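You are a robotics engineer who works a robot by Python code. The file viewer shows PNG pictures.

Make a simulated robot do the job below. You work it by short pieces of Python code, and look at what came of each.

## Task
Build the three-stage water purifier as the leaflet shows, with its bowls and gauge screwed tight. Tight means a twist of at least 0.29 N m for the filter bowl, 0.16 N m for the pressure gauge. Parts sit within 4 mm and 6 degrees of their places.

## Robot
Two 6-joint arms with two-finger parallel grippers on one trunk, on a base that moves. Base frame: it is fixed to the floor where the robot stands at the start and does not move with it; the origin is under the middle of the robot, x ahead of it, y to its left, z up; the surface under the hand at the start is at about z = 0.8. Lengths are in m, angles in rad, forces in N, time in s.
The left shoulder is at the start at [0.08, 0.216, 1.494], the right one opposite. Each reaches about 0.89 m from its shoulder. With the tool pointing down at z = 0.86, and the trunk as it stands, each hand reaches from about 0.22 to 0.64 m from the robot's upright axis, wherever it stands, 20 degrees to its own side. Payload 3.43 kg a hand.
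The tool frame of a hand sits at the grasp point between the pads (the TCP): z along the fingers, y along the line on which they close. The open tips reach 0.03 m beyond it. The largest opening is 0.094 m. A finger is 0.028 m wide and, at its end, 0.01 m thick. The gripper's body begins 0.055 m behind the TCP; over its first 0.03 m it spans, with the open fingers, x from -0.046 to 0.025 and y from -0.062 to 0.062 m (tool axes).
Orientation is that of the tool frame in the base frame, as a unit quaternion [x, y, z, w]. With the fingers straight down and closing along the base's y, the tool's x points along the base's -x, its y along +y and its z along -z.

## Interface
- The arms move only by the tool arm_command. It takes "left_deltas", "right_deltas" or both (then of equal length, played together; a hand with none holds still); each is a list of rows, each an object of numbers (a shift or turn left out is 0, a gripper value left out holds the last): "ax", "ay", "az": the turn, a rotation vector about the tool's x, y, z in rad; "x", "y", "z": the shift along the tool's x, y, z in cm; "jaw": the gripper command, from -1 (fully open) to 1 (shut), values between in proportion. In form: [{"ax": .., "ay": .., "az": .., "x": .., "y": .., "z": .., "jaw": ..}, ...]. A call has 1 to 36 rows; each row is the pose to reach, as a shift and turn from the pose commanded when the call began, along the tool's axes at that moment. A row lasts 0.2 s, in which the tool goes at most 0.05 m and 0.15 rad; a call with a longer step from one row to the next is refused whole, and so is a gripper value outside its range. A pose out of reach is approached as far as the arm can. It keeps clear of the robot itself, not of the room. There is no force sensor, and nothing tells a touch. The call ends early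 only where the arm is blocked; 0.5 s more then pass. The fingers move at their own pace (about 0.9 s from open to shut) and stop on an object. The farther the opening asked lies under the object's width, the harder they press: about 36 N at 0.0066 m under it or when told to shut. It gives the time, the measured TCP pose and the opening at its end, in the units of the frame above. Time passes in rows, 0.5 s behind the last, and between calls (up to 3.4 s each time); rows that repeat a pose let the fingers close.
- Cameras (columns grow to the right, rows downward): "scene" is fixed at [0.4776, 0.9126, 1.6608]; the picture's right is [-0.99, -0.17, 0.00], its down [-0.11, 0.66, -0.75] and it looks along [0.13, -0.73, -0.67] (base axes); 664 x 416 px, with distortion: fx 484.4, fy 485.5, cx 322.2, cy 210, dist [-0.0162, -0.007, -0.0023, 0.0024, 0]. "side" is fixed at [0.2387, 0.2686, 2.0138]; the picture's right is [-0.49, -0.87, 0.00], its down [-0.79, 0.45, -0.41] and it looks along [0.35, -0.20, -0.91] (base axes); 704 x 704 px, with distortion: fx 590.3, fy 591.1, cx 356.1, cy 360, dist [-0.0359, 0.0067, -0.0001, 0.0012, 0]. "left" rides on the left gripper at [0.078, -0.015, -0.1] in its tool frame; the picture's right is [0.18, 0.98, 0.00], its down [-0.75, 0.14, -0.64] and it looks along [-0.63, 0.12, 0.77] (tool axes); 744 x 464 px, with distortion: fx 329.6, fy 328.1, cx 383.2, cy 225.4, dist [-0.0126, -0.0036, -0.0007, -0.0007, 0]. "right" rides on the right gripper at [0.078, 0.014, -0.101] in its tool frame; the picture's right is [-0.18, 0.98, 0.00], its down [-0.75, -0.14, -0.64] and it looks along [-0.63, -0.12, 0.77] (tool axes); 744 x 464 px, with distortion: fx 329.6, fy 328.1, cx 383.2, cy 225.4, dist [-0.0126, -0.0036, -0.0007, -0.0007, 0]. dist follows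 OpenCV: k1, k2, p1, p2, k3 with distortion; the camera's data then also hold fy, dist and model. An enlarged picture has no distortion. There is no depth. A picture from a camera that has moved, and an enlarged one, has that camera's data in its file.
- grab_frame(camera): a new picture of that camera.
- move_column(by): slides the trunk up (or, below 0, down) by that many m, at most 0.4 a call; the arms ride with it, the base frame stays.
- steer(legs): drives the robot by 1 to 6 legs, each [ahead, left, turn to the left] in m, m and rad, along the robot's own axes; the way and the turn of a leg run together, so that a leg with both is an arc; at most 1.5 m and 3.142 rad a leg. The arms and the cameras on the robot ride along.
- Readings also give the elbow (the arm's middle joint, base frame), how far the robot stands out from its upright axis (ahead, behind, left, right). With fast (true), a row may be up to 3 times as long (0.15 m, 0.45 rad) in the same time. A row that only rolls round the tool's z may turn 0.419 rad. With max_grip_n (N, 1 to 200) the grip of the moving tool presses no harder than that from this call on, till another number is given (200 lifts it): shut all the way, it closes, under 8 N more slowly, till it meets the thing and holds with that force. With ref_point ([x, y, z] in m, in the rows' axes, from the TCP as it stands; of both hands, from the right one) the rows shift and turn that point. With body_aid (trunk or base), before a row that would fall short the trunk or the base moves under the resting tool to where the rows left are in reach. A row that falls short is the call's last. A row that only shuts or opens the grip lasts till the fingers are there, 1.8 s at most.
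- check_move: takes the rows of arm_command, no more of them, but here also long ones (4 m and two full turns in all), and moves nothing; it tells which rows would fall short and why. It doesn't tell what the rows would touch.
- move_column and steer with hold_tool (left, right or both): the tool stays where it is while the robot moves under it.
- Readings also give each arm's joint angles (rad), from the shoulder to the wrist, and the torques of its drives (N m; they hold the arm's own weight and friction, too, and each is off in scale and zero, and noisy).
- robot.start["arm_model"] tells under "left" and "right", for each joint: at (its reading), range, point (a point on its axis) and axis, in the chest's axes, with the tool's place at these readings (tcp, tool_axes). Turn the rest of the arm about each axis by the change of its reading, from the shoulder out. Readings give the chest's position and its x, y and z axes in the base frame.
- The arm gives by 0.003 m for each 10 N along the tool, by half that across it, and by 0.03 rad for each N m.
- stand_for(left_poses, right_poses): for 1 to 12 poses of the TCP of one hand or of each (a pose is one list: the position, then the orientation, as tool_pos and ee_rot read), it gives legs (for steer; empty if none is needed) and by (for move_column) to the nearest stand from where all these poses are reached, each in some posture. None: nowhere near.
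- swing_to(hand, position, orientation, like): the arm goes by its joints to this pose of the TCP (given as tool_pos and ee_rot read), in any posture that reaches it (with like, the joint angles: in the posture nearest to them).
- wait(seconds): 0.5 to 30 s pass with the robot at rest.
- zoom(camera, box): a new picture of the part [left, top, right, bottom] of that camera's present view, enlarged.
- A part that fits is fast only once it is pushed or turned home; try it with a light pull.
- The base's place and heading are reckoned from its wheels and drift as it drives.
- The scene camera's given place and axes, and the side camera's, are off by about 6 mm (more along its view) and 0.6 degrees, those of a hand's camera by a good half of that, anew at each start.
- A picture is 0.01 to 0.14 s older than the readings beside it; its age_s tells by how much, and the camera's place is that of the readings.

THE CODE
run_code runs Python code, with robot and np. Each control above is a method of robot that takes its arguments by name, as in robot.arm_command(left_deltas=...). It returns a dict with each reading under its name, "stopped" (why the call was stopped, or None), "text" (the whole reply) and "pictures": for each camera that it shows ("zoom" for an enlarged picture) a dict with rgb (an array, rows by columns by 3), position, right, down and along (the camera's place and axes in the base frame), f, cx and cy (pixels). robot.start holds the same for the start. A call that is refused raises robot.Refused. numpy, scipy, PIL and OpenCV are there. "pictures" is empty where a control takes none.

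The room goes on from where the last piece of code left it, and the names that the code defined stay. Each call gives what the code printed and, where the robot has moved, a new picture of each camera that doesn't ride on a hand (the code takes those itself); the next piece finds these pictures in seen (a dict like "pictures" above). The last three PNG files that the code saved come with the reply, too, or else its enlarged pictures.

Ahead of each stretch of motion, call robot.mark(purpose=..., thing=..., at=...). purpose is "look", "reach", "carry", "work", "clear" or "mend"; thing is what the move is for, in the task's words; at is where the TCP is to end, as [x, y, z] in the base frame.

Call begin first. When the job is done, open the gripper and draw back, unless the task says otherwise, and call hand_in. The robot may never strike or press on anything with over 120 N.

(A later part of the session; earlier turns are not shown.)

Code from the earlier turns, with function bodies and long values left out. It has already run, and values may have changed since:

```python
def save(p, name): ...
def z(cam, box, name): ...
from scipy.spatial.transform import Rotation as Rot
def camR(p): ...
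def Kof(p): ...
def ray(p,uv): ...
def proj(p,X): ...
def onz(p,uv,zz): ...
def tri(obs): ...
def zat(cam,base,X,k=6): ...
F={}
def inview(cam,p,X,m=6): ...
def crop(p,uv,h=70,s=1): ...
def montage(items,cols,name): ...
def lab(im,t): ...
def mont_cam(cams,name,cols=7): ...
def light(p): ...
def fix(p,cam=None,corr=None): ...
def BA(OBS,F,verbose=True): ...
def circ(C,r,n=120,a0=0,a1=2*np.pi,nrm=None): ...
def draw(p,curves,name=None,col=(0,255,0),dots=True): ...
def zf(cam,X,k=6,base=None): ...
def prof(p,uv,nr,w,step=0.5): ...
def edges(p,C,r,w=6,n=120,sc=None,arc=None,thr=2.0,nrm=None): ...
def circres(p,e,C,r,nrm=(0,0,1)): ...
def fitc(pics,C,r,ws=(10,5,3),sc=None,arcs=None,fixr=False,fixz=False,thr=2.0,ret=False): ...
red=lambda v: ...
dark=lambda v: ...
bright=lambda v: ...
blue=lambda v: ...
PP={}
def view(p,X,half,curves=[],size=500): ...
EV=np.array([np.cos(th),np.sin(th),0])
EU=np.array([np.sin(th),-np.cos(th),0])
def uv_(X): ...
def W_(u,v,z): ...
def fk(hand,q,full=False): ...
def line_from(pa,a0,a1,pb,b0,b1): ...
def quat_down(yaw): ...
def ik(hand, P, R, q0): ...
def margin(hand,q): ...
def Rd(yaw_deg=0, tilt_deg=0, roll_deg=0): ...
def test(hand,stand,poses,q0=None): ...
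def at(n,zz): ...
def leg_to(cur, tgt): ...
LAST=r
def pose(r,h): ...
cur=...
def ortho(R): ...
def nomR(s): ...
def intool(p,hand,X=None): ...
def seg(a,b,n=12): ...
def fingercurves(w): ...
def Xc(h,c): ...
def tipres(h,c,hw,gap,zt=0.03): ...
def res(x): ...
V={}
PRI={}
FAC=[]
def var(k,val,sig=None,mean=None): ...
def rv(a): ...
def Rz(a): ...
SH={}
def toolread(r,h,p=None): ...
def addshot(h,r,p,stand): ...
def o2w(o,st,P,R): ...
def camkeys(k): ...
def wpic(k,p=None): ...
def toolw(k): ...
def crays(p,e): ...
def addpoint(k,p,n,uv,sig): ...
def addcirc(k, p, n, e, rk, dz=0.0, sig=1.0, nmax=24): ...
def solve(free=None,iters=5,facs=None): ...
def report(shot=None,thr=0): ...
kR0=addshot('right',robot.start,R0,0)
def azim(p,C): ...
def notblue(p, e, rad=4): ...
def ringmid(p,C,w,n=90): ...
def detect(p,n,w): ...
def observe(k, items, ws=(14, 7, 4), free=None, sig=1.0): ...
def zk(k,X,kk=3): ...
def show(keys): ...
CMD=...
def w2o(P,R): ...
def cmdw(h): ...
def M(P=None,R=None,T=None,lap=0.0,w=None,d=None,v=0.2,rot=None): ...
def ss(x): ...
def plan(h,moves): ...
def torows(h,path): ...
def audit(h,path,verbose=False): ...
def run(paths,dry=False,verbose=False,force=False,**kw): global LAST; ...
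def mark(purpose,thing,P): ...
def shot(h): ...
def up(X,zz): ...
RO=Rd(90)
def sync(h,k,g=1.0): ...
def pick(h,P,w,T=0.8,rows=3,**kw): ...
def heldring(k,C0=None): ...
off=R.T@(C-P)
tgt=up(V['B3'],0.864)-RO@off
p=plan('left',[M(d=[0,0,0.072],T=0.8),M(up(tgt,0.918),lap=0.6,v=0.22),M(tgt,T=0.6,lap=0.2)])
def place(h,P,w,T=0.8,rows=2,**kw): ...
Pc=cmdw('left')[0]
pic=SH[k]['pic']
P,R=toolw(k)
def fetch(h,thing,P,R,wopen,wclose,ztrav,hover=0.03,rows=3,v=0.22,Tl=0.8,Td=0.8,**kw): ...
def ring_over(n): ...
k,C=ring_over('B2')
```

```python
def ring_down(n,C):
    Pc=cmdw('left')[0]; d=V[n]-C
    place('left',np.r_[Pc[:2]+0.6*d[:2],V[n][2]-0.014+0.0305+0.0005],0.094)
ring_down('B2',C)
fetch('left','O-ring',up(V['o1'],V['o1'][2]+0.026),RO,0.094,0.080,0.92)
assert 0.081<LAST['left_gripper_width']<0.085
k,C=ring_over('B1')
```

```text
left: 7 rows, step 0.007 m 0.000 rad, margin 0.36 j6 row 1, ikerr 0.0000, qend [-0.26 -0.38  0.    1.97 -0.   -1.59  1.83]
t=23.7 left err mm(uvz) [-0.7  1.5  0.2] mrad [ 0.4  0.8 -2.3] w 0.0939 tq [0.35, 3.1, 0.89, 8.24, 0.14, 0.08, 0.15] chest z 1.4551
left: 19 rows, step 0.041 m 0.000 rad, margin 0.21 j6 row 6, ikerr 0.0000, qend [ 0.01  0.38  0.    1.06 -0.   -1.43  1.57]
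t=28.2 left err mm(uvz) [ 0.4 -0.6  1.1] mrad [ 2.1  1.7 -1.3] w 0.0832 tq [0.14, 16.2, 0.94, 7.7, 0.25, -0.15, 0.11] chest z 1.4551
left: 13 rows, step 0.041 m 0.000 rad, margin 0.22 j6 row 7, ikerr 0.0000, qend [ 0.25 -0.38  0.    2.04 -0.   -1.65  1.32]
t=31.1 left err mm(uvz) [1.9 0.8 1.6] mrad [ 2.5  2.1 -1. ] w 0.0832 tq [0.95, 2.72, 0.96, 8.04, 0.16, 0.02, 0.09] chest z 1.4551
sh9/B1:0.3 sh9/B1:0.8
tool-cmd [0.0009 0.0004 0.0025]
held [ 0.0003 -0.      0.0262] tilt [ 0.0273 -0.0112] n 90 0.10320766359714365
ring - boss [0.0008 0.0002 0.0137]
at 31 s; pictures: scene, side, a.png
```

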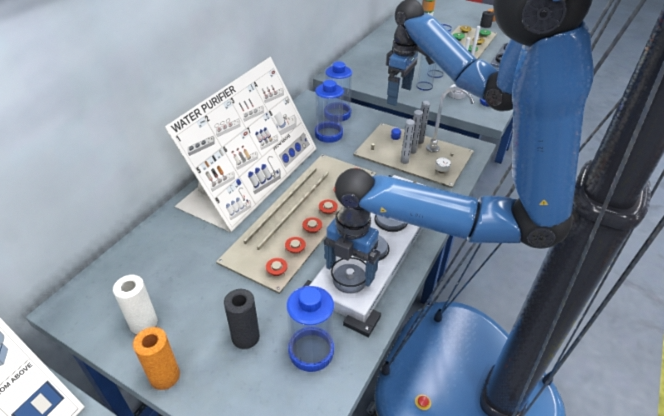

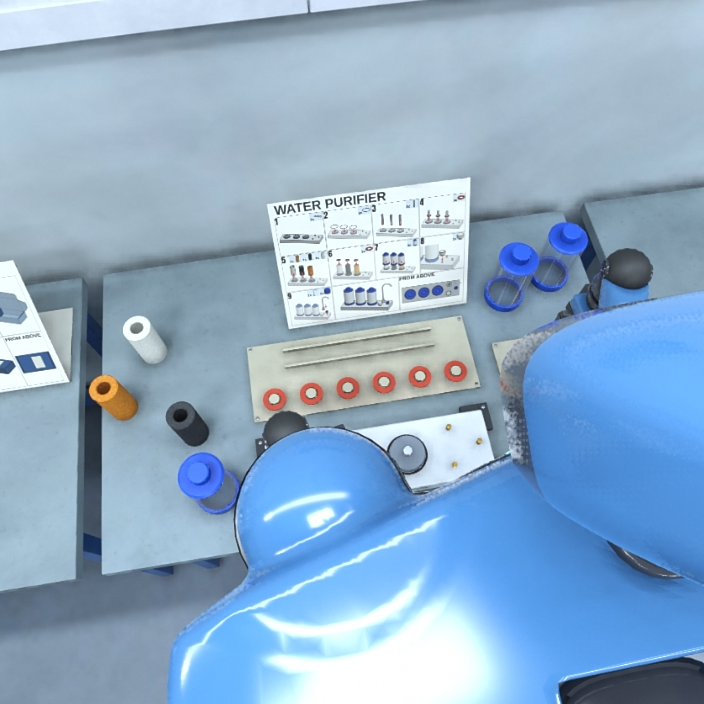

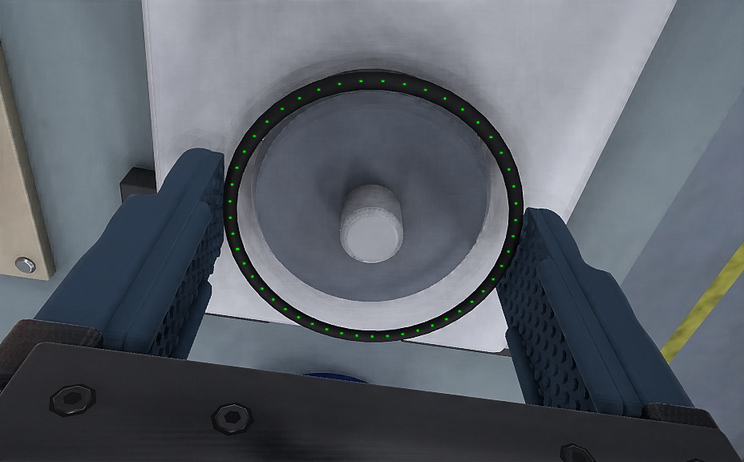

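```python
ring_down('B1',C)
def cyledges(p,A,B,r,w,n=20,sc=None,thr=1.0):
    A=np.array(A,float); B=np.array(B,float); ax=(B-A)/np.linalg.norm(B-A); o=p['position']
    d=(o-A)-((o-A)@ax)*ax; D=np.linalg.norm(d); e1=d/D; e2=np.cross(ax,e1); out=[]
    for s in(-1,1):
        off=r*(r/D*e1+s*np.sqrt(1-(r/D)**2)*e2)
        uv=proj(p,np.linspace(A,B,n)+off); tg=uv[-1]-uv[0]; tg/=np.linalg.norm(tg); nr=np.array([tg[1],-tg[0]])
        nr*=np.sign(nr@(uv[n//2]-proj(p,np.linspace(A,B,n)[n//2]))); nr=np.tile(nr,(n,1))
        t,v,ok=prof(p,uv,nr,w)
        g=np.linalg.norm(np.gradient(v,axis=1),axis=2)*2 if sc is None else -np.gradient(sc(v),axis=1)*2
        i=g.argmax(1); ok&=(g.max(1)>thr)&(i>0)&(i<len(t)-1)
        out.append((uv+nr*t[i][:,None])[ok])
    return np.concatenate(out)
def addcyl(k,p,n,e,rk,sig=1.5,nmax=20):
    if len(e)<4: return
    e=e[np.linspace(0,len(e)-1,min(nmax,len(e))).astype(int)]
    ks,f=camkeys(k); d=crays(p,e)
    def rho(d,P,R,C,T):
        v=d@R.T; return np.abs(v[:,0]*(C[1]-P[1])-v[:,1]*(C[0]-P[0]))/np.hypot(v[:,0],v[:,1])-T[rk[1]]
    P,R=f(*[V[a] for a in ks]); r0=rho(d,P,R,V[n],V[rk[0]]); h=1/p['f']
    w=1/np.hypot(rho(d+[h,0,0],P,R,V[n],V[rk[0]])-r0,rho(d+[0,h,0],P,R,V[n],V[rk[0]])-r0)/sig
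    def fn(*a):
        P,R=f(*a[:-2]); return rho(d,P,R,a[-2],a[-1])*w
    FAC.append((ks+[n,rk[0]],fn,(k,n)))
var('Tt',[0.0125,0.0095,-0.003],[.0005,.001,.001])
for i in(1,2,3): var('T%d'%i,up(F['tu%d'%i]+[.002,.002,0],0.942),0.05)
def tubecurves(C,H=0.136):
    T=V['Tt']; return [circ(C,T[1],24),circ(C+[0,0,T[2]],T[0],24),circ(C-[0,0,H],T[0],24)]
pS=zk('scene',V['T2']-[0,0,.045],6)
q=wpic('scene',pS); draw(q,sum([tubecurves(V['T%d'%i]) for i in(1,2,3)],[]),'a.png')
draw(wpic('side',PP['tu1'][0]),sum([tubecurves(V['T%d'%i]) for i in(1,2,3)],[]),'b.png')
pF=zk('scene',W_(0.216,0.45,0.90),5); save(pF,'c.png')
```

```text
left: 7 rows, step 0.007 m 0.000 rad, margin 0.36 j6 row 1, ikerr 0.0000, qend [ 0.26 -0.38  0.    1.97 -0.   -1.59  1.32]
t=33.0 left err mm(uvz) [ 0.2 -0.2  0.1] mrad [-0.2 -0.1 -2.4] w 0.0939 tq [0.37, 3.5, 0.73, 8.05, 0.19, -0.02, 0.16] chest z 1.4551
at 33 s; pictures: scene, side, a.png, b.png, c.png
```

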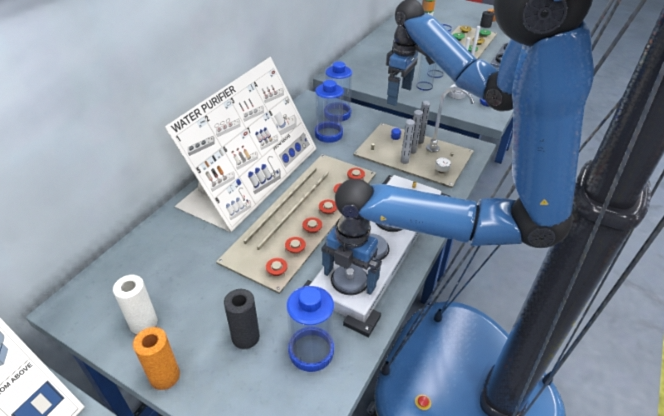

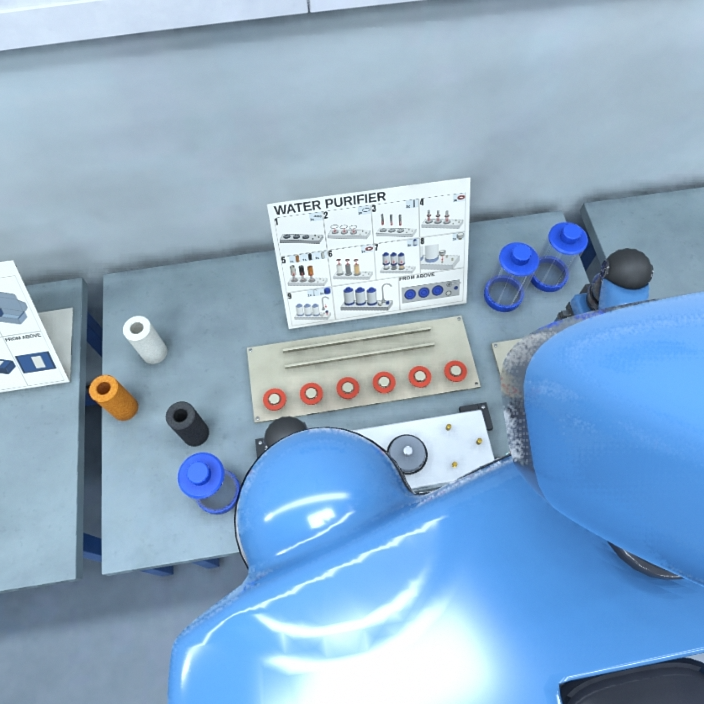

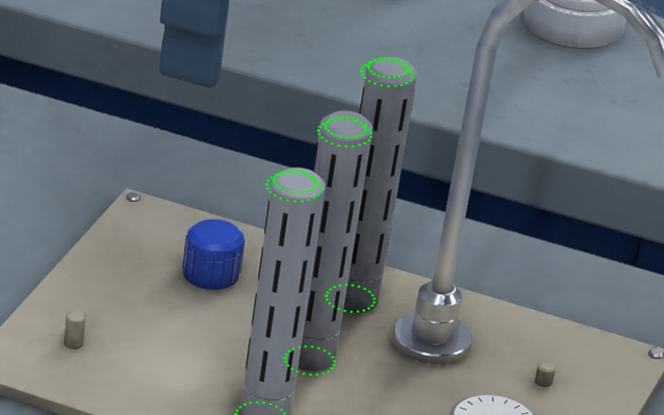

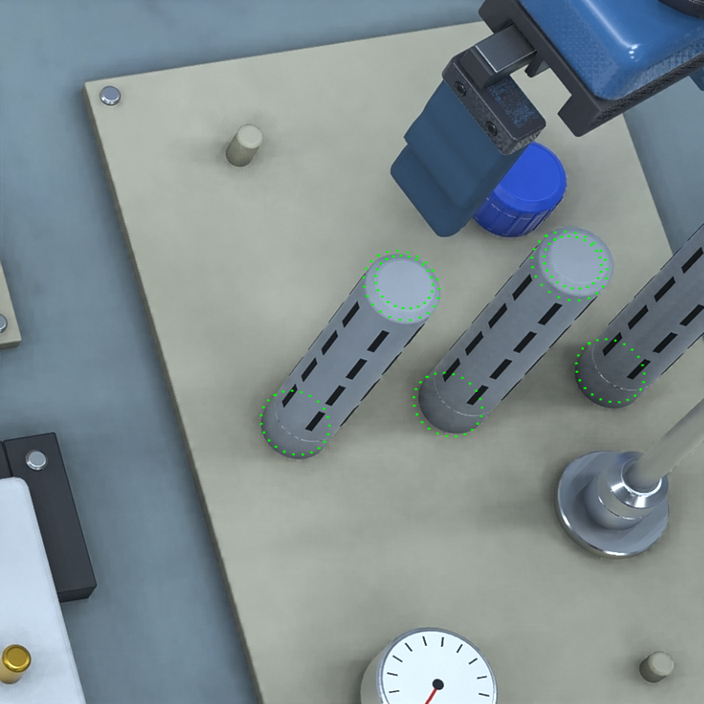

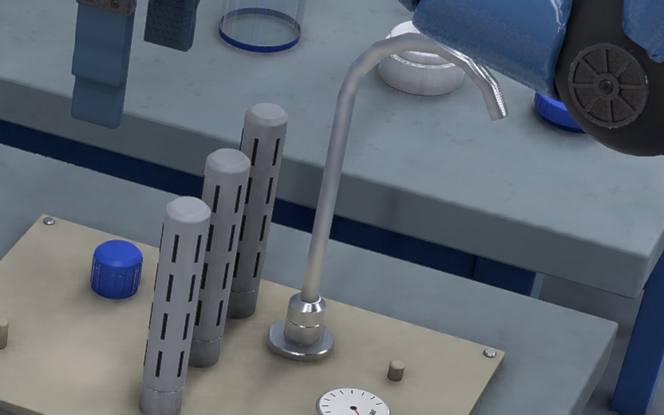

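```python
def onplane(p,uv,X0,n):
    v=ray(p,uv); o=p['position']; return o+v*((np.array(X0)-o)@n)/(v@n)
q=wpic('scene',pF)
fb=onz(q,(301,338),0.811); print('faucet base',uv_(fb))
for px in[(312,290),(345,95),(410,40),(498,115)]: print(px,uv_(onplane(q,px,fb,EU)))
V['Tt'][0]=0.012; PRI['Tt']=(np.array([.012,.009,-.003]),np.array([.0005,.001,.001]))
def obs_tube(k,items,ws=(8,4),free=None,H=(0.012,0.12),top=True):
    n0=len(FAC)
    for w in ws:
        del FAC[n0:]
        for n,p in items:
            q=wpic(k,p); C=V[n]; T=V['Tt']; a=azim(q,C)
            addcyl(k,q,n,notblue(q,cyledges(q,C-[0,0,H[0]],C-[0,0,H[1]],T[0],w)),('Tt',0),sig=1.5*max(1,w/4))
            if top:
                d=C-q['position']; tilt=np.arctan2(np.hypot(d[0],d[1]),-d[2])
                if tilt<0.7: addcirc(k,q,n,notblue(q,edges(q,C+[0,0,T[2]],T[0],w,20,None,(a-1.3,a+1.3),1)),('Tt',0),('Tt',2),sig=1.5*max(1,w/4))
                addcirc(k,q,n,notblue(q,edges(q,C,T[1],min(w,4),20,bright,(a+np.pi-1.3,a+np.pi+1.3),.5)),('Tt',1),0.0,sig=2.5*max(1,w/4))
        solve(free if free is not None else [n for n,_ in items]+['Tt'],4)
for i,u in zip((1,2,3),(0.11,0.17,0.23)): V['T%d'%i][:2]-=EV[:2]*0.0015
n0=len(FAC)
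for ws in((8,),(5,),(3,)):
    del FAC[n0:]
    obs_tube('side',[('T%d'%i,PP['tu%d'%i][0]) for i in(1,2,3)],ws,free=[])
    obs_tube('scene',[('T%d'%i,pF) for i in(1,2,3)],ws,free=[])
    obs_tube(kR0,[('T%d'%i,PP['tu%d'%i][2]) for i in(1,2,3)],(ws[0]*2,),free=[])
    solve(['T1','T2','T3','Tt'])
sd=solve(); show(['Xright','Tt','T1','T2','T3']); print([uv_(V['T%d'%i]) for i in(1,2,3)]); report(thr=.8)
cur=sum([tubecurves(V['T%d'%i],V['T%d'%i][2]-.806) for i in(1,2,3)],[])
draw(wpic('scene',pF),cur,'a.png'); draw(wpic(kR0,PP['tu2'][2]),cur,'b.png')
```

```text
faucet base [0.2109 0.4523 0.811 ]
(312, 290) [0.2109 0.4511 0.8462]
(345, 95) [0.2109 0.4533 0.9761]
(410, 40) [0.2109 0.4235 1.0181]
(498, 115) [0.2109 0.3679 0.9879]
Traceback (most recent call last):
  File "code34", line 24, in <module>
    obs_tube('side',[('T%d'%i,PP['tu%d'%i][0]) for i in(1,2,3)],ws,free=[])
    ~~~~~~~~^^^^^^^^^^^^^^^^^^^^^^^^^^^^^^^^^^^^^^^^^^^^^^^^^^^^^^^^^^^^^^^
  File "code34", line 19, in obs_tube
    solve(free if free is not None else [n for n,_ in items]+['Tt'],4)
    ~~~~~^^^^^^^^^^^^^^^^^^^^^^^^^^^^^^^^^^^^^^^^^^^^^^^^^^^^^^^^^^^^^
  File "code23", line 81, in solve
    if np.abs(dx).max()<2e-5 and it>0: break
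       ~~~~~~~~~~~~~~^^
ValueError: zero-size array to reduction operation maximum which has no identity
at 33 s; pictures: none, as the robot has not moved
```

```python
_solve=solve
def solve(free=None,iters=5,facs=None):
    if free is not None and len(free)==0: return {}
    return _solve(free,iters,facs)
for ws in((8,),(5,),(3,)):
    del FAC[n0:]
    obs_tube('side',[('T%d'%i,PP['tu%d'%i][0]) for i in(1,2,3)],ws,free=[])
    obs_tube('scene',[('T%d'%i,pF) for i in(1,2,3)],ws,free=[])
    obs_tube(kR0,[('T%d'%i,PP['tu%d'%i][2]) for i in(1,2,3)],(ws[0]*2,),free=[])
    solve(['T1','T2','T3','Tt'])
sd=solve(); show(['Xright','Tt','T1','T2','T3']); print([uv_(V['T%d'%i]) for i in(1,2,3)]); report(thr=.8)
cur=sum([tubecurves(V['T%d'%i],V['T%d'%i][2]-.806) for i in(1,2,3)],[])
draw(wpic('scene',pF),cur,'a.png'); draw(wpic(kR0,PP['tu2'][2]),cur,'b.png')
```

```text
Xright [ 0.0026  0.0003  0.002  -0.0014  0.0061  0.0003] [0.0003 0.0004 0.0008 0.0015 0.0015 0.0013]
Tt [ 0.0124  0.0092 -0.0024] [0.     0.0002 0.0004]
T1 [ 0.4355 -0.2713  0.9431] [0.0006 0.0005 0.001 ]
T2 [ 0.4144 -0.3276  0.941 ] [0.0006 0.0005 0.001 ]
T3 [ 0.3939 -0.3838  0.9449] [0.0006 0.0007 0.0011]
[array([0.1069, 0.5019, 0.9431]), array([0.1669, 0.5012, 0.941 ]), array([0.2268, 0.501 , 0.9449])]
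sh0/sp2:0.9 sh2/G2:0.8 sh6/B2:0.8 sh9/B1:0.8 side/T1:1.0 side/T2:0.8 side/T3:0.8 sh1/T2:1.3
at 33 s; pictures: a.png, b.png
```

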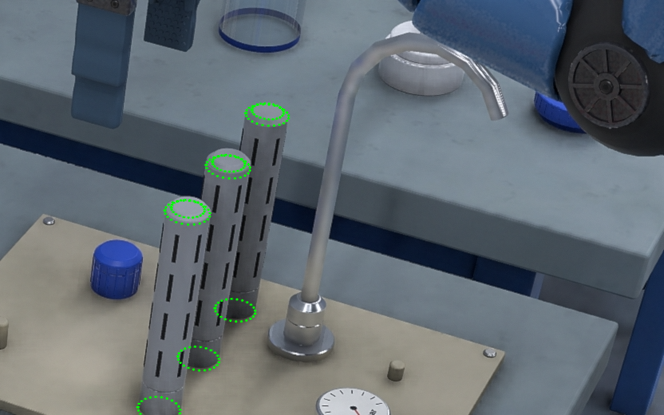

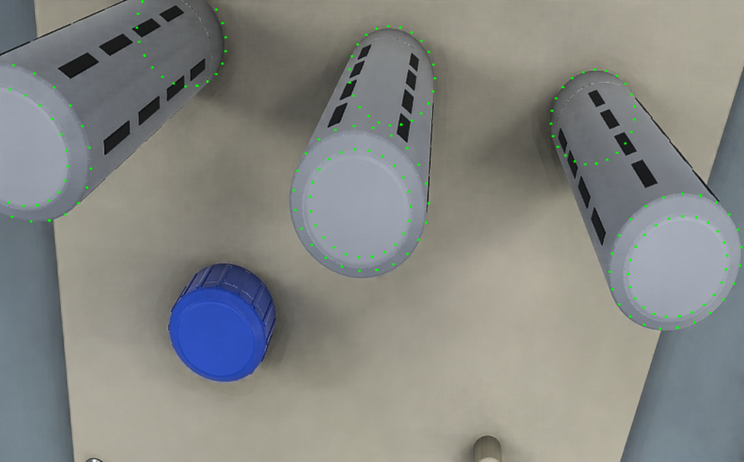

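```python
def column(by):
    global LAST
    z0=LAST['chest position'][2]
    r=robot.move_column(by=by); LAST=r
    for h in CMD:
        CMD[h][0]=CMD[h][0]+np.array([0,0,by])
        P,R=toolread(r,h); print(h,'err mm',(uv_(P-CMD[h][0])*1000).round(1))
    print('t',r['t'],'chest',r['chest position'],r['trunk travel left (down, up)'],r['stopped'])
mark('clear','O-ring',W_(-0.68,0.25,1.02))
column(0.05)
RT=Rd(-30)
pl=plan('left',[M(up(cmdw('left')[0],1.02),T=1.0),M(W_(-0.68,0.25,1.02),lap=0.2,v=0.22)])
pr=plan('right',[M(up(V['T1'],1.03),RT,w=0.044,T=2.0),M(up(V['T1'],0.99),T=1.0,lap=0.4)])
run({'left':pl,'right':pr},dry=True,verbose=True)
```

```text
left err mm [-1.  -0.4  1. ]
right err mm [-0.1  0.8  1.6]
t 34.2 chest [0.1674, 0.0771, 1.5053] [-0.835, 0.005] None
1 [-0.3986  0.4239  0.9296] 0.094 [ 0.25 -0.38  0.    2.   -0.   -1.62  1.32] elb [-0.32   0.114  1.155]
2 [-0.3986  0.4239  0.9546] 0.094 [ 0.25 -0.38  0.    2.08 -0.   -1.7   1.32] elb [-0.32   0.113  1.155]
3 [-0.3986  0.4239  0.985 ] 0.094 [ 0.25 -0.38  0.    2.17 -0.   -1.8   1.32] elb [-0.32   0.115  1.155]
4 [-0.3986  0.4239  1.01  ] 0.094 [ 0.25 -0.36  0.    2.24 -0.   -1.88  1.32] elb [-0.321  0.119  1.154]
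5 [-0.4037  0.4207  1.02  ] 0.094 [ 0.28 -0.36  0.    2.28 -0.   -1.91  1.3 ] elb [-0.319  0.12   1.154]
6 [-0.4184  0.4116  1.02  ] 0.094 [ 0.36 -0.38  0.    2.28 -0.   -1.91  1.22] elb [-0.311  0.118  1.155]
7 [-0.4412  0.3976  1.02  ] 0.094 [ 0.48 -0.39  0.    2.29 -0.   -1.9   1.09] elb [-0.297  0.12   1.156]
8 [-0.4702  0.3796  1.02  ] 0.094 [ 0.65 -0.39  0.    2.29 -0.   -1.9   0.93] elb [-0.284  0.129  1.156]
9 [-0.5036  0.359   1.02  ] 0.094 [ 0.83 -0.36  0.    2.28  0.   -1.91  0.75] elb [-0.275  0.146  1.154]
10 [-0.5393  0.337   1.02  ] 0.094 [ 1.   -0.32  0.    2.24  0.   -1.92  0.57] elb [-0.278  0.168  1.15 ]
11 [-0.5749  0.3149  1.02  ] 0.094 [ 1.15 -0.26  0.    2.2   0.   -1.94  0.42] elb [-0.293  0.187  1.146]
12 [-0.6083  0.2943  1.02  ] 0.094 [ 1.27 -0.19  0.    2.14  0.   -1.95  0.3 ] elb [-0.314  0.201  1.143]
13 [-0.6374  0.2763  1.02  ] 0.094 [ 1.36 -0.13  0.    2.08  0.   -1.95  0.22] elb [-0.337  0.209  1.141]
14 [-0.6602  0.2623  1.02  ] 0.094 [ 1.42 -0.07  0.    2.02  0.   -1.95  0.16] elb [-0.356  0.212  1.141]
15 [-0.6748  0.2532  1.02  ] 0.094 [ 1.45 -0.04  0.    1.99  0.   -1.95  0.13] elb [-0.369  0.213  1.142]
16 [-0.68  0.25  1.02] 0.094 [ 1.46 -0.02  0.    1.97  0.   -1.95  0.11] elb [-0.374  0.214  1.142]
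left: 16 rows, step 0.042 m 0.000 rad, margin 0.06 j6 row 13, ikerr 0.0000, qend [ 1.46 -0.02  0.    1.97  0.   -1.95  0.11]
1 [0.1911 0.5718 1.0408] 0.044 [ 0.27  0.1   0.    1.9   0.   -2.   -0.26] elb [0.106 0.281 1.149]
2 [0.1848 0.5666 1.04  ] 0.044 [ 0.26  0.08  0.    1.92  0.   -2.   -0.21] elb [0.103 0.275 1.147]
3 [0.1751 0.5586 1.0388] 0.044 [ 0.24  0.05  0.    1.95  0.   -2.   -0.13] elb [0.1   0.266 1.146]
4 [0.1632 0.5487 1.0373] 0.044 [ 0.22  0.02  0.    1.98  0.   -2.   -0.04] elb [0.095 0.254 1.144]
5 [0.1501 0.5378 1.0356] 0.044 [ 0.19 -0.02  0.    2.02  0.   -2.    0.07] elb [0.092 0.241 1.142]
6 [0.137  0.5269 1.0339] 0.044 [ 0.15 -0.05  0.    2.05  0.   -2.    0.19] elb [0.089 0.228 1.142]
7 [0.1251 0.517  1.0323] 0.044 [ 0.12 -0.09  0.    2.08  0.   -1.99  0.29] elb [0.087 0.217 1.141]
8 [0.1155 0.509  1.0311] 0.044 [ 0.09 -0.11  0.    2.1   0.   -1.99  0.38] elb [0.086 0.207 1.141]
9 [0.1091 0.5038 1.0263] 0.044 [ 0.07 -0.13  0.    2.1   0.   -1.97  0.43] elb [0.085 0.2   1.141]
10 [0.1069 0.5019 1.0161] 0.044 [ 0.06 -0.15  0.    2.08  0.   -1.94  0.45] elb [0.085 0.195 1.142]
11 [0.1069 0.5019 1.0039] 0.044 [ 0.06 -0.15  0.    2.05  0.   -1.9   0.45] elb [0.085 0.192 1.142]
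12 [0.1069 0.5019 0.994 ] 0.044 [ 0.06 -0.16  0.    2.03  0.   -1.87  0.45] elb [0.085 0.19  1.142]
13 [0.1069 0.5019 0.99  ] 0.044 [ 0.06 -0.16  0.    2.02  0.   -1.85  0.45] elb [0.085 0.189 1.142]
14 [0.1069 0.5019 0.99  ] 0.044 [ 0.06 -0.16  0.    2.02  0.   -1.85  0.45] elb [0.085 0.189 1.142]
15 [0.1069 0.5019 0.99  ] 0.044 [ 0.06 -0.16  0.    2.02  0.   -1.85  0.45] elb [0.085 0.189 1.142]
16 [0.1069 0.5019 0.99  ] 0.044 [ 0.06 -0.16  0.    2.02  0.   -1.85  0.45] elb [0.085 0.189 1.142]
right: 16 rows, step 0.017 m 0.078 rad, margin 0.01 j6 row 4, ikerr 0.0000, qend [ 0.06 -0.16  0.    2.02  0.   -1.85  0.45]
CHECK left hand would fall short: row 7, 8, 9, 10, 11, 12, 13, 14, 15, 16 (row 7: the arm would meet the robot's body; short by 0.014 m and 0.0 rad; another posture of the arm reaches the last pose; with body_aid the robot looks for a place from which the rows are in reach)
at 34 s; pictures: scene, side
```

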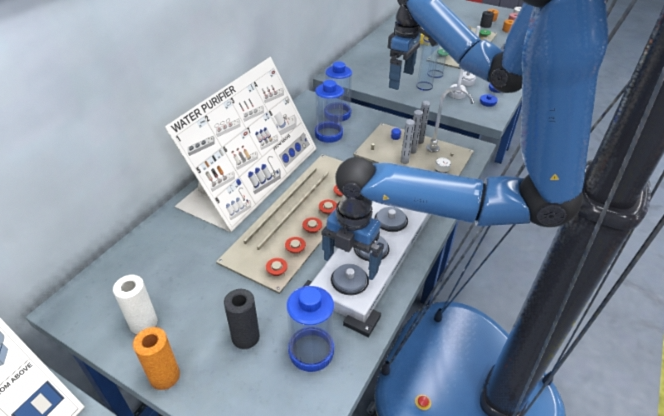

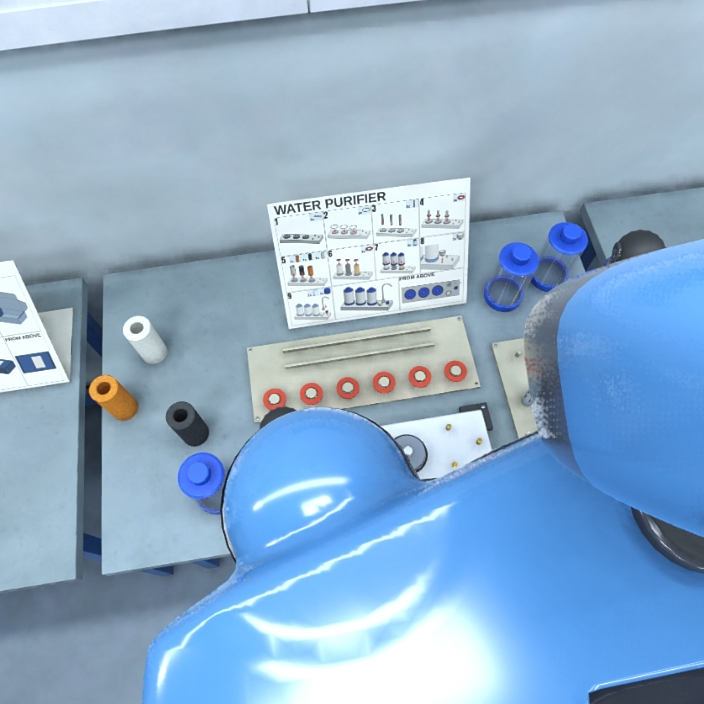

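```python
from scipy.special import comb
def M(P=None,R=None,T=None,lap=0.0,w=None,d=None,v=0.2,rot=None,via=None): return dict(P=P,R=R,T=T,lap=lap,w=w,d=d,v=v,rot=rot,via=via)
def bez(pts):
    pts=np.array(pts,float); n=len(pts)-1; t=np.linspace(0,1,200)[:,None]
    c=sum(comb(n,i)*t**i*(1-t)**(n-i)*pts[i] for i in range(n+1))
    L=np.r_[0,np.cumsum(np.linalg.norm(np.diff(c,axis=0),axis=1))]
    if L[-1]<1e-9: return (lambda s:np.zeros(3)),0
    return (lambda s:np.array([np.interp(s*L[-1],L,c[:,j]) for j in range(3)])-pts[0]),L[-1]
def trap(x,T,ta=0.6):
    # eased ends with an even pace between
    x=float(np.clip(x,0,1)); a=min(0.5,ta/T); vm=1/(1-a)
    def e(y): return vm*(y/2-a/(2*np.pi)*np.sin(np.pi*y/a))
    return e(x) if x<a else (1-e(1-x) if x>1-a else vm*(x-a/2))
def plan(h,moves):
    P0,R0_=cmdw(h); P,R=P0,R0_; t=0; segs=[]; jw=[]
    for m in moves:
        P2=P+np.array(m['d']) if m['d'] is not None else (P if m['P'] is None else np.array(m['P'],float))
        if m['rot'] is not None: dr=np.array(m['rot'],float); R2=rv(dr)@R
        else: R2=R if m['R'] is None else m['R']; dr=Rot.from_matrix(R2@R.T).as_rotvec()
        fn,L=bez([P]+list(m['via'] or [])+[P2])
        T=m['T'] or max(0.6,L/m['v']+0.6,np.linalg.norm(dr)/0.68+0.6)
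        T=np.ceil(T/0.2-1e-6)*0.2
        t0=max(0,t-m['lap']); segs.append((t0,T,fn,dr))
        if m['w'] is not None: jw.append((t0,m['w']))
        t=max(t,t0+T); P,R=P2,R2
    out=[]; w=CMD[h][2]
    for i in range(1,int(round(t/0.2))+1):
        tt=i*0.2; p=P0.copy(); r=R0_
        for t0,T,fn,dr in segs:
            x=(tt-t0)/T; s=trap(x,T) if T>1.2 else ss(x); p=p+fn(s); r=rv(dr*s)@r
        for t0,ww in jw:
            if tt>t0+1e-6: w=ww
        out.append((p,r,w))
    return out
PK=W_(-0.645,0.17,1.03)
pl=plan('left',[M(up(cmdw('left')[0],1.03),T=1.0),M(PK,lap=0.4,v=0.22,via=[W_(-0.43,0.55,1.03),W_(-0.69,0.44,1.03)])])
pr=plan('right',[M(up(V['T1'],1.03),RT,w=0.044,T=2.2),M(up(V['T1'],0.99),T=1.0,lap=0.4)])
for p_,r_,w_ in pl: print(uv_(p_), np.hypot(*(p_-F['bL'])[:2]).round(3))
run({'left':pl,'right':pr},dry=True)
```

```text
[-0.3986  0.4239  0.9306] 0.171
[-0.3986  0.4239  0.9581] 0.171
[-0.3986  0.4239  0.9915] 0.171
[-0.3995  0.4273  1.019 ] 0.17
[-0.4077  0.446   1.03  ] 0.164
[-0.4356  0.4699  1.03  ] 0.144
[-0.4757  0.4756  1.03  ] 0.11
[-0.5151  0.4654  1.03  ] 0.073
[-0.5507  0.4453  1.03  ] 0.034
[-0.5813  0.4184  1.03  ] 0.012
[-0.6065  0.3863  1.03  ] 0.048
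[-0.6261  0.3504  1.03  ] 0.087
[-0.6397  0.3119  1.03  ] 0.126
[-0.6477  0.2718  1.03  ] 0.165
[-0.6502  0.231   1.03  ] 0.203
[-0.6482  0.1938  1.03  ] 0.237
[-0.6456  0.1735  1.03  ] 0.255
[-0.645  0.17   1.03 ] 0.258
left: 18 rows, step 0.041 m 0.000 rad, margin 0.02 j6 row 8, ikerr 0.0000, qend [ 1.71 -0.11  0.    2.09  0.   -1.98 -0.14]
right: 18 rows, step 0.014 m 0.065 rad, margin 0.01 j6 row 4, ikerr 0.0000, qend [ 0.06 -0.16  0.    2.02  0.   -1.85  0.45]
CHECK every row is in reach
at 34 s; pictures: scene, side
```

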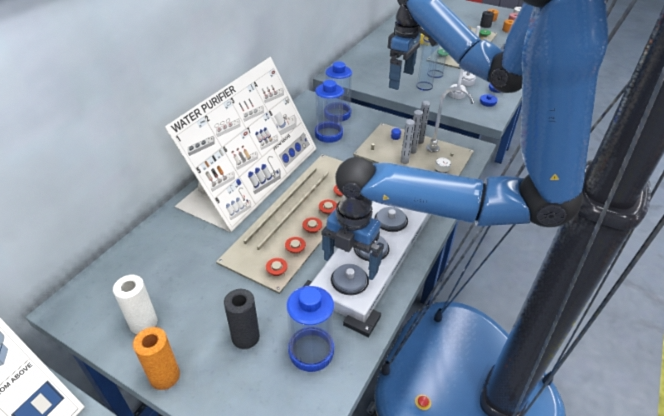

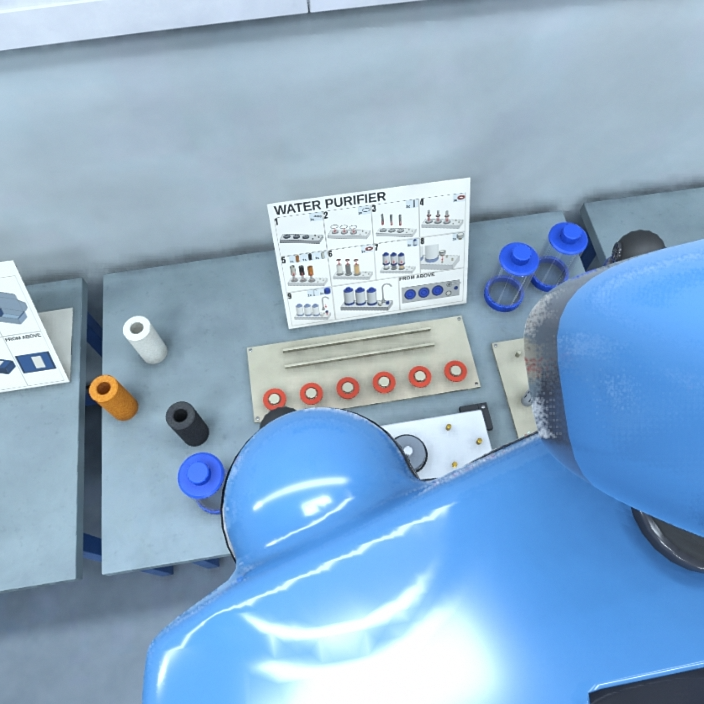

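```python
mark('reach','core tube',up(V['T1'],0.945))
run({'left':pl,'right':pr})
k=shot('right'); pic=SH[k]['pic']
draw(wpic(k),sum([tubecurves(V['T%d'%i],.138) for i in(1,2,3)],[]),'a.png')
pT=zk(k,V['T1']-[0,0,.03],2.5)
obs_tube(k,[('T1',pT)],(10,5,4),free=[k,'Xright']); report(k)
sd=solve(); show(['Xright','odo1',k,'T1','Tt']); P,R=toolw(k); print('tube in tool',R.T@(V['T1']-P),'tool-cmd',uv_(P-cmdw('right')[0]))
draw(wpic(k,pT),tubecurves(V['T1'],.138),'b.png')
q=wpic('scene',zk('scene',V['T2']+[0,0,.05],5)); draw(q,[c@R.T+P for c in fingercurves(0.045)],'c.png')
```

```text
left: 18 rows, step 0.041 m 0.000 rad, margin 0.02 j6 row 8, ikerr 0.0000, qend [ 1.71 -0.11  0.    2.09  0.   -1.98 -0.14]
right: 18 rows, step 0.014 m 0.065 rad, margin 0.01 j6 row 4, ikerr 0.0000, qend [ 0.06 -0.16  0.    2.02  0.   -1.85  0.45]
t=38.3 left err mm(uvz) [-0.4  0.4  0.8] mrad [ 1.9 -1.2 -1.8] w 0.0939 tq [0.64, 7.6, 0.86, 7.82, 0.07, 0.02, 0.11] chest z 1.5053
t=38.3 right err mm(uvz) [0.4 0.2 2.5] mrad [2.6 3.8 3. ] w 0.0441 tq [-0.08, 5.43, 0.16, 7.75, -0.07, -0.12, 0.04] chest z 1.5053
sh10/T1:0.4 sh10/T1:1.5 sh10/T1:0.5
Xright [ 0.0027  0.0004  0.0015 -0.0011  0.0056  0.0001] [0.0002 0.0004 0.0007 0.0015 0.0013 0.0012]
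odo1 [-0.0008  0.0006 -0.0001 -0.      0.     -0.0074] [0.0007 0.0008 0.0003 0.0005 0.0004 0.0012]
sh10 [-0.0002  0.0008 -0.0008  0.0002  0.0005 -0.    ] [0.0003 0.0004 0.0005 0.0011 0.0012 0.0012]
T1 [ 0.4352 -0.2713  0.9439] [0.0006 0.0005 0.0009]
Tt [ 0.0124  0.0092 -0.0021] [0.     0.0001 0.0004]
tube in tool [-0.0006  0.      0.0473] tool-cmd [ 0.0001 -0.0002  0.0013]
at 38 s; pictures: scene, side, a.png, b.png, c.png
```

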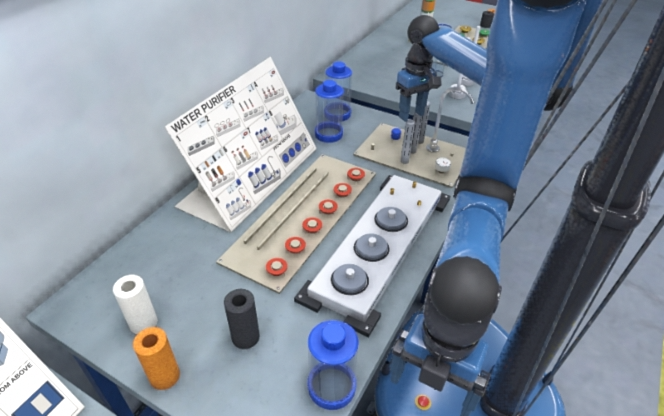

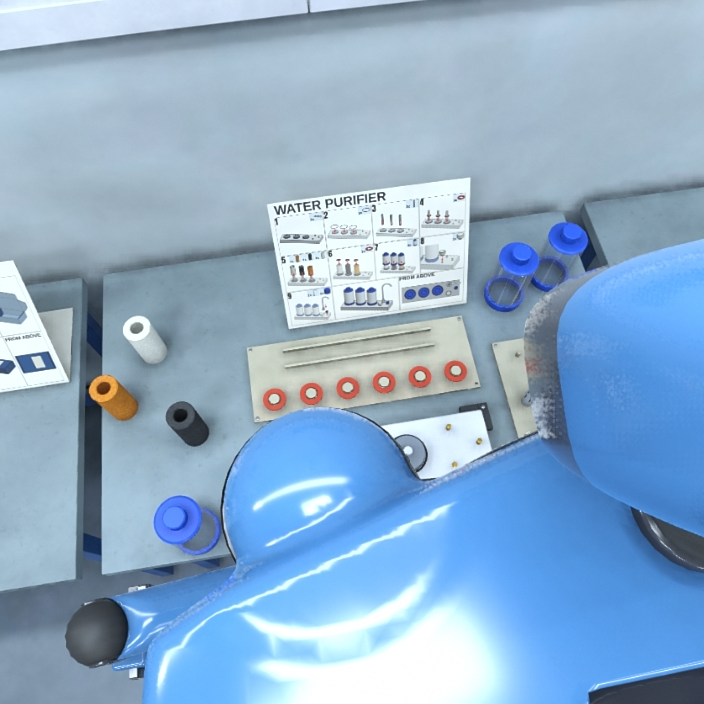

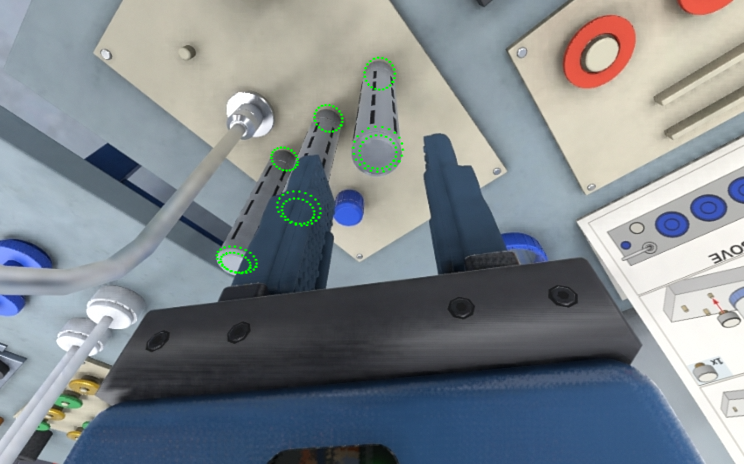

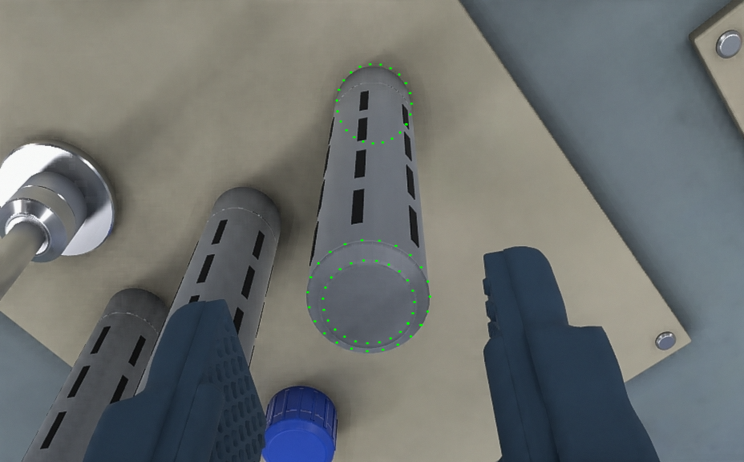

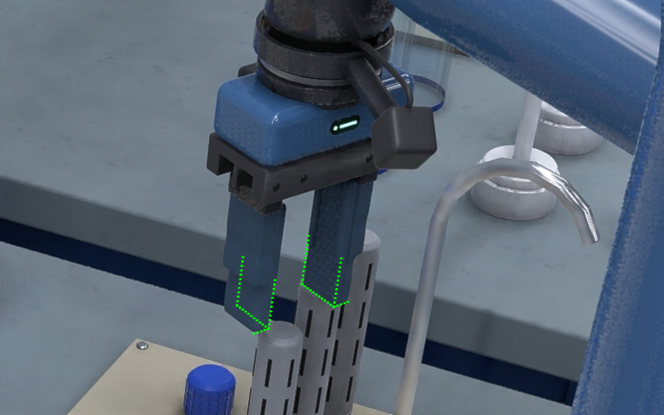

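```python
print(LAST['text'])
wS=wpic('scene'); wD=wpic('side')
X,e=tri([(wS,(333,334)),(wD,(175,517))]); print(uv_(X),e,'was',uv_(F['bL']))
pp=[wpic('side',zk('side',X-[0,0,.07],6)),wpic('scene',zk('scene',X-[0,0,.08],4))]
C,r,info=fitc(pp,X,0.0185,ws=(10,5,3),thr=0.5); print('knob',uv_(C),r,info)
montage([view(p,C-[0,0,.09],0.115,[circ(C,0.02,40),circ(C-[0,0,.024],0.043,40),circ(np.r_[C[:2],0.80],0.046,40)],size=750)['im'] for p in pp],2,'a.png')
save(zk('scene',(460,340),3),'b.png')
save(robot.grab_frame(camera='left')['pictures']['left'],'c.png')
```

```text
t: 38.3
left_tool_pos: [0.3773, 0.5499, 1.0295]
left_ee_rot: [-0.576, 0.817, 0.001, 0.001]
left_gripper_width: 0.0939
left_joint angles: [1.714, -0.106, 0.0, 2.098, 0.002, -1.99, -0.138]
left_joint torques: [0.64, 7.6, 0.86, 7.82, 0.07, 0.02, 0.11]
left_elbow: [0.3156, 0.2508, 1.1371]
right_tool_pos: [0.4386, -0.2701, 0.991]
right_ee_rot: [0.417, 0.909, 0.0, -0.003]
right_gripper_width: 0.0441
right_joint angles: [0.066, -0.157, 0.0, 2.023, 0.002, -1.869, 0.45]
right_joint torques: [-0.08, 5.43, 0.16, 7.75, -0.07, -0.12, 0.04]
right_elbow: [0.1512, -0.1444, 1.1401]
left joints allow a turn about the tool's z of: [2.793, -3.142]
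right joints allow a turn about the tool's z of: [2.443, -3.316]
trunk travel left (down, up): [-0.835, 0.005]
robot x, y, heading: [0.1672, 0.0768, -0.347]
stands out: [0.421, 0.393, 0.562, 0.356]
chest position: [0.1673, 0.0772, 1.5053]
chest axes: [[0.9407, -0.3393, -0.0003], [0.3393, 0.9407, -0.0001], [0.0003, 0.0, 1.0]]
[-0.6153  0.3478  0.974 ] [np.float64(2.7620729391440163e-05), np.float64(2.762072939132479e-05)] was [-0.569   0.4167  0.9754]
knob [-0.616   0.3467  0.9774] 0.018953504398720455 [(77, 0.57), (66, 0.64)]
at 38 s; pictures: a.png, b.png, c.png
```

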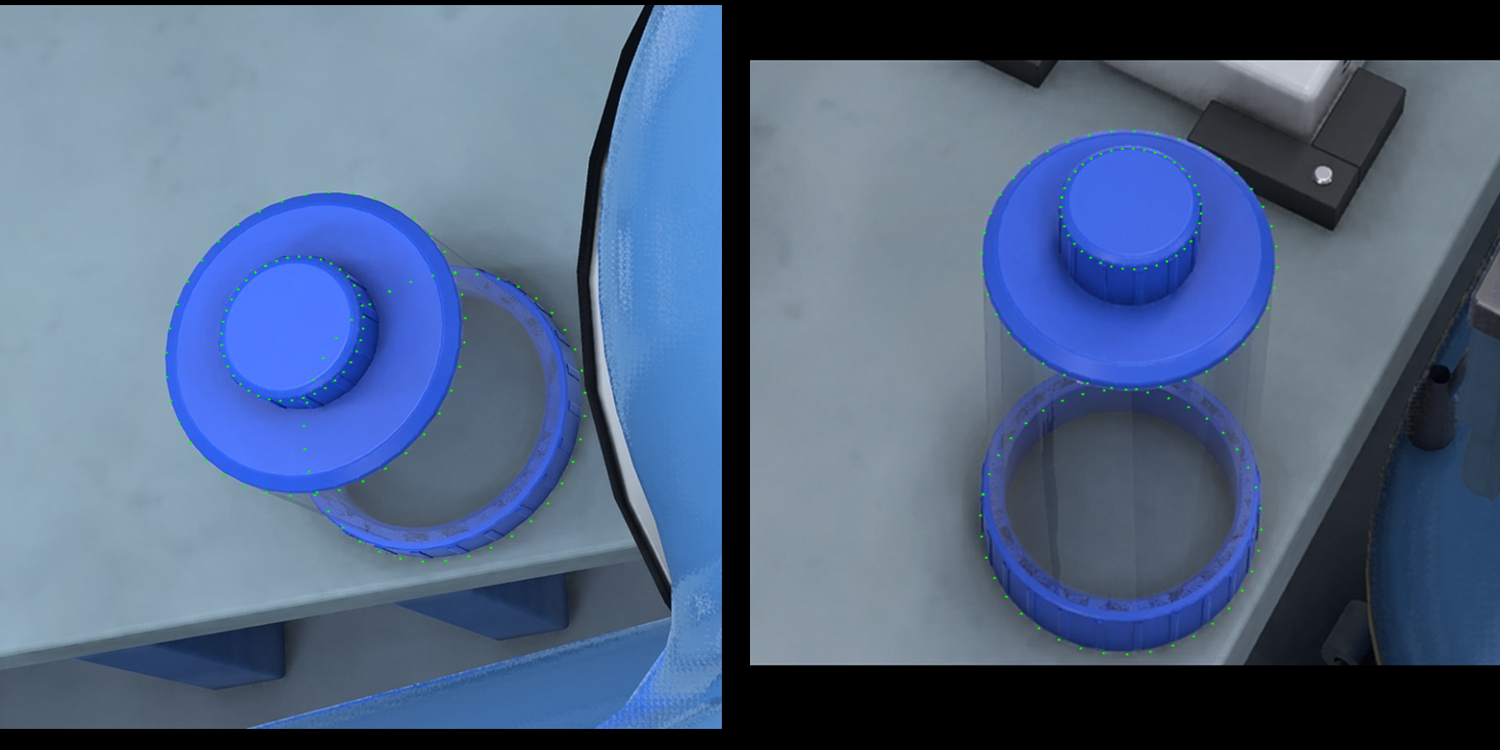

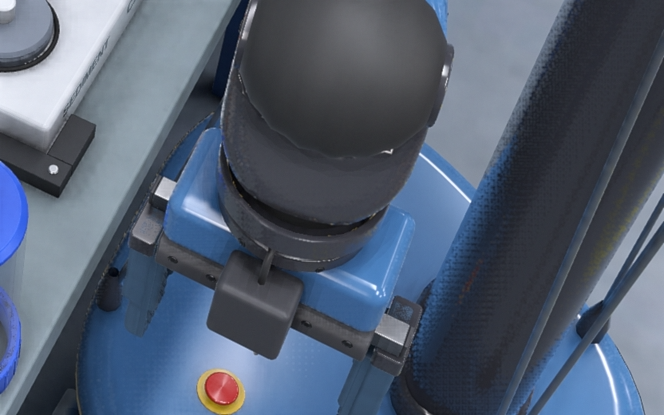

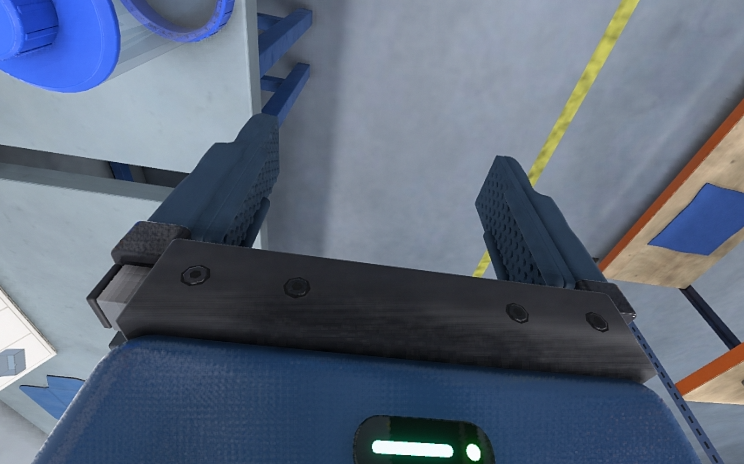

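```python
F['bL_old']=F['bL']; F['bL']=C
pp=[wpic('side',zk('side',C-[0,0,.07],6)),wpic('scene',zk('scene',C-[0,0,.08],4))]
C2,r,info=fitc(pp,C,0.019,ws=(6,3),thr=0.5); print('knob',uv_(C2),r,info)
sync('right',k,0.6)
mark('reach','core tube',V['T1'])
pick('right',V['T1'].copy(),0.016,T=1.0,rows=3)
w=LAST['right_gripper_width']; assert 0.02<w<0.027
tgt=up(V['B1'],V['B1'][2]+0.016+0.008+0.138)
mark('carry','core tube',up(tgt,0.99))
p=plan('right',[M(d=[0,0,0.06],T=0.8),M(up(tgt,1.04),lap=0.2,v=0.2,via=[W_(-0.05,0.54,1.01),W_(-0.33,0.56,1.045)]),M(tgt,T=0.6,lap=0.2)])
run({'right':p},verbose=True)
```

```text
knob [-0.6161  0.3467  0.9773] 0.018961716359539017 [(75, 0.56), (64, 0.67)]
right: 9 rows, step 0.014 m 0.000 rad, margin 0.17 j6 row 1, ikerr 0.0000, qend [ 0.06 -0.17  0.    1.88  0.   -1.71  0.45]
t=41.1 right err mm(uvz) [ 0.4 -0.5  0.8] mrad [2.5 5.9 2.7] w 0.0236 tq [-0.06, 5.21, 0.15, 7.37, -0.01, -0.05, -0.01] chest z 1.5053
1 [0.107  0.5015 0.9529] 0.016 [ 0.06 -0.17  0.    1.91  0.   -1.74  0.45] elb [0.084 0.186 1.142]
2 [0.107  0.5015 0.9739] 0.016 [ 0.06 -0.17  0.    1.97  0.   -1.8   0.45] elb [0.085 0.187 1.142]
3 [0.107  0.5015 0.9948] 0.016 [ 0.06 -0.16  0.    2.03  0.   -1.87  0.45] elb [0.085 0.19  1.142]
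4 [0.1038 0.5023 1.004 ] 0.016 [ 0.05 -0.15  0.    2.05  0.   -1.9   0.46] elb [0.085 0.193 1.142]
5 [0.0849 0.5067 1.0049] 0.016 [-0.01 -0.14  0.    2.04  0.   -1.9   0.53] elb [0.086 0.197 1.141]
6 [0.0502 0.5136 1.0069] 0.016 [-0.12 -0.11  0.    2.02  0.   -1.91  0.64] elb [0.087 0.206 1.141]
7 [0.012  0.5197 1.0096] 0.016 [-0.24 -0.08  0.    2.    0.   -1.92  0.76] elb [0.084 0.22  1.141]
8 [-0.0263  0.5245  1.0126] 0.016 [-0.35 -0.03  0.    1.96  0.   -1.93  0.87] elb [0.077 0.234 1.142]
9 [-0.0648  0.5279  1.0159] 0.016 [-0.45  0.02  0.    1.91  0.   -1.93  0.97] elb [0.067 0.25  1.144]
10 [-0.1034  0.5297  1.0193] 0.016 [-0.54  0.07  0.    1.86  0.   -1.93  1.06] elb [0.054 0.265 1.147]
11 [-0.142   0.5299  1.0228] 0.016 [-0.62  0.13  0.    1.8   0.   -1.93  1.14] elb [0.037 0.279 1.151]
12 [-0.1806  0.528   1.0263] 0.016 [-0.7   0.19  0.    1.73  0.   -1.92  1.22] elb [0.018 0.291 1.157]
13 [-0.219   0.5239  1.0297] 0.016 [-0.77  0.26  0.    1.65  0.   -1.91  1.29] elb [-0.003  0.302  1.164]
14 [-0.2569  0.5168  1.033 ] 0.016 [-0.84  0.32  0.    1.57  0.   -1.89  1.36] elb [-0.025  0.309  1.173]
15 [-0.294  0.506  1.036] 0.016 [-0.91  0.38  0.    1.49  0.   -1.87  1.43] elb [-0.048  0.314  1.183]
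16 [-0.3295  0.4905  1.0385] 0.016 [-0.98  0.44  0.    1.41  0.   -1.85  1.5 ] elb [-0.069  0.315  1.193]
17 [-0.3616  0.469   1.0401] 0.016 [-1.05  0.48  0.    1.34  0.   -1.82  1.57] elb [-0.089  0.311  1.202]
18 [-0.3858  0.4433  1.0405] 0.016 [-1.11  0.51  0.    1.29  0.   -1.81  1.63] elb [-0.103  0.303  1.208]
19 [-0.396   0.4268  1.0401] 0.016 [-1.15  0.52  0.    1.28  0.   -1.8   1.67] elb [-0.108  0.297  1.209]
20 [-0.3976  0.4239  1.0337] 0.016 [-1.16  0.52  0.    1.26  0.   -1.78  1.68] elb [-0.108  0.295  1.209]
21 [-0.3976  0.4239  1.0214] 0.016 [-1.16  0.51  0.    1.23  0.   -1.74  1.68] elb [-0.107  0.295  1.208]
22 [-0.3976  0.4239  1.0151] 0.016 [-1.16  0.51  0.    1.21  0.   -1.73  1.68] elb [-0.107  0.295  1.208]
right: 22 rows, step 0.039 m 0.000 rad, margin 0.08 j6 row 10, ikerr 0.0000, qend [-1.16  0.51  0.    1.21  0.   -1.73  1.68]
CHECK right hand would fall short: row 17, 18, 19, 20, 21, 22 (row 17: the arm would meet the robot's body; short by 0.036 m and 0.0 rad; no clear posture reaches the last pose from here; it does with the base -0.071 m ahead and 0.071 to the left; it does with the tool turned by [0.401, 0.332, 0.0] rad about the base axes; with body_aid the robot looks for a place from which the rows are in reach)
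Traceback (most recent call last):
  File "code40", line 12, in <module>
    run({'right':p},verbose=True)
    ~~~^^^^^^^^^^^^^^^^^^^^^^^^^^
  File "code25", line 57, in run
    if (bad or not ok) and not force: raise RuntimeError('path not ok')
                                      ^^^^^^^^^^^^^^^^^^^^^^^^^^^^^^^^^
RuntimeError: path not ok
at 41 s; pictures: scene, side, 211_zoom.png, 212_zoom.png
```

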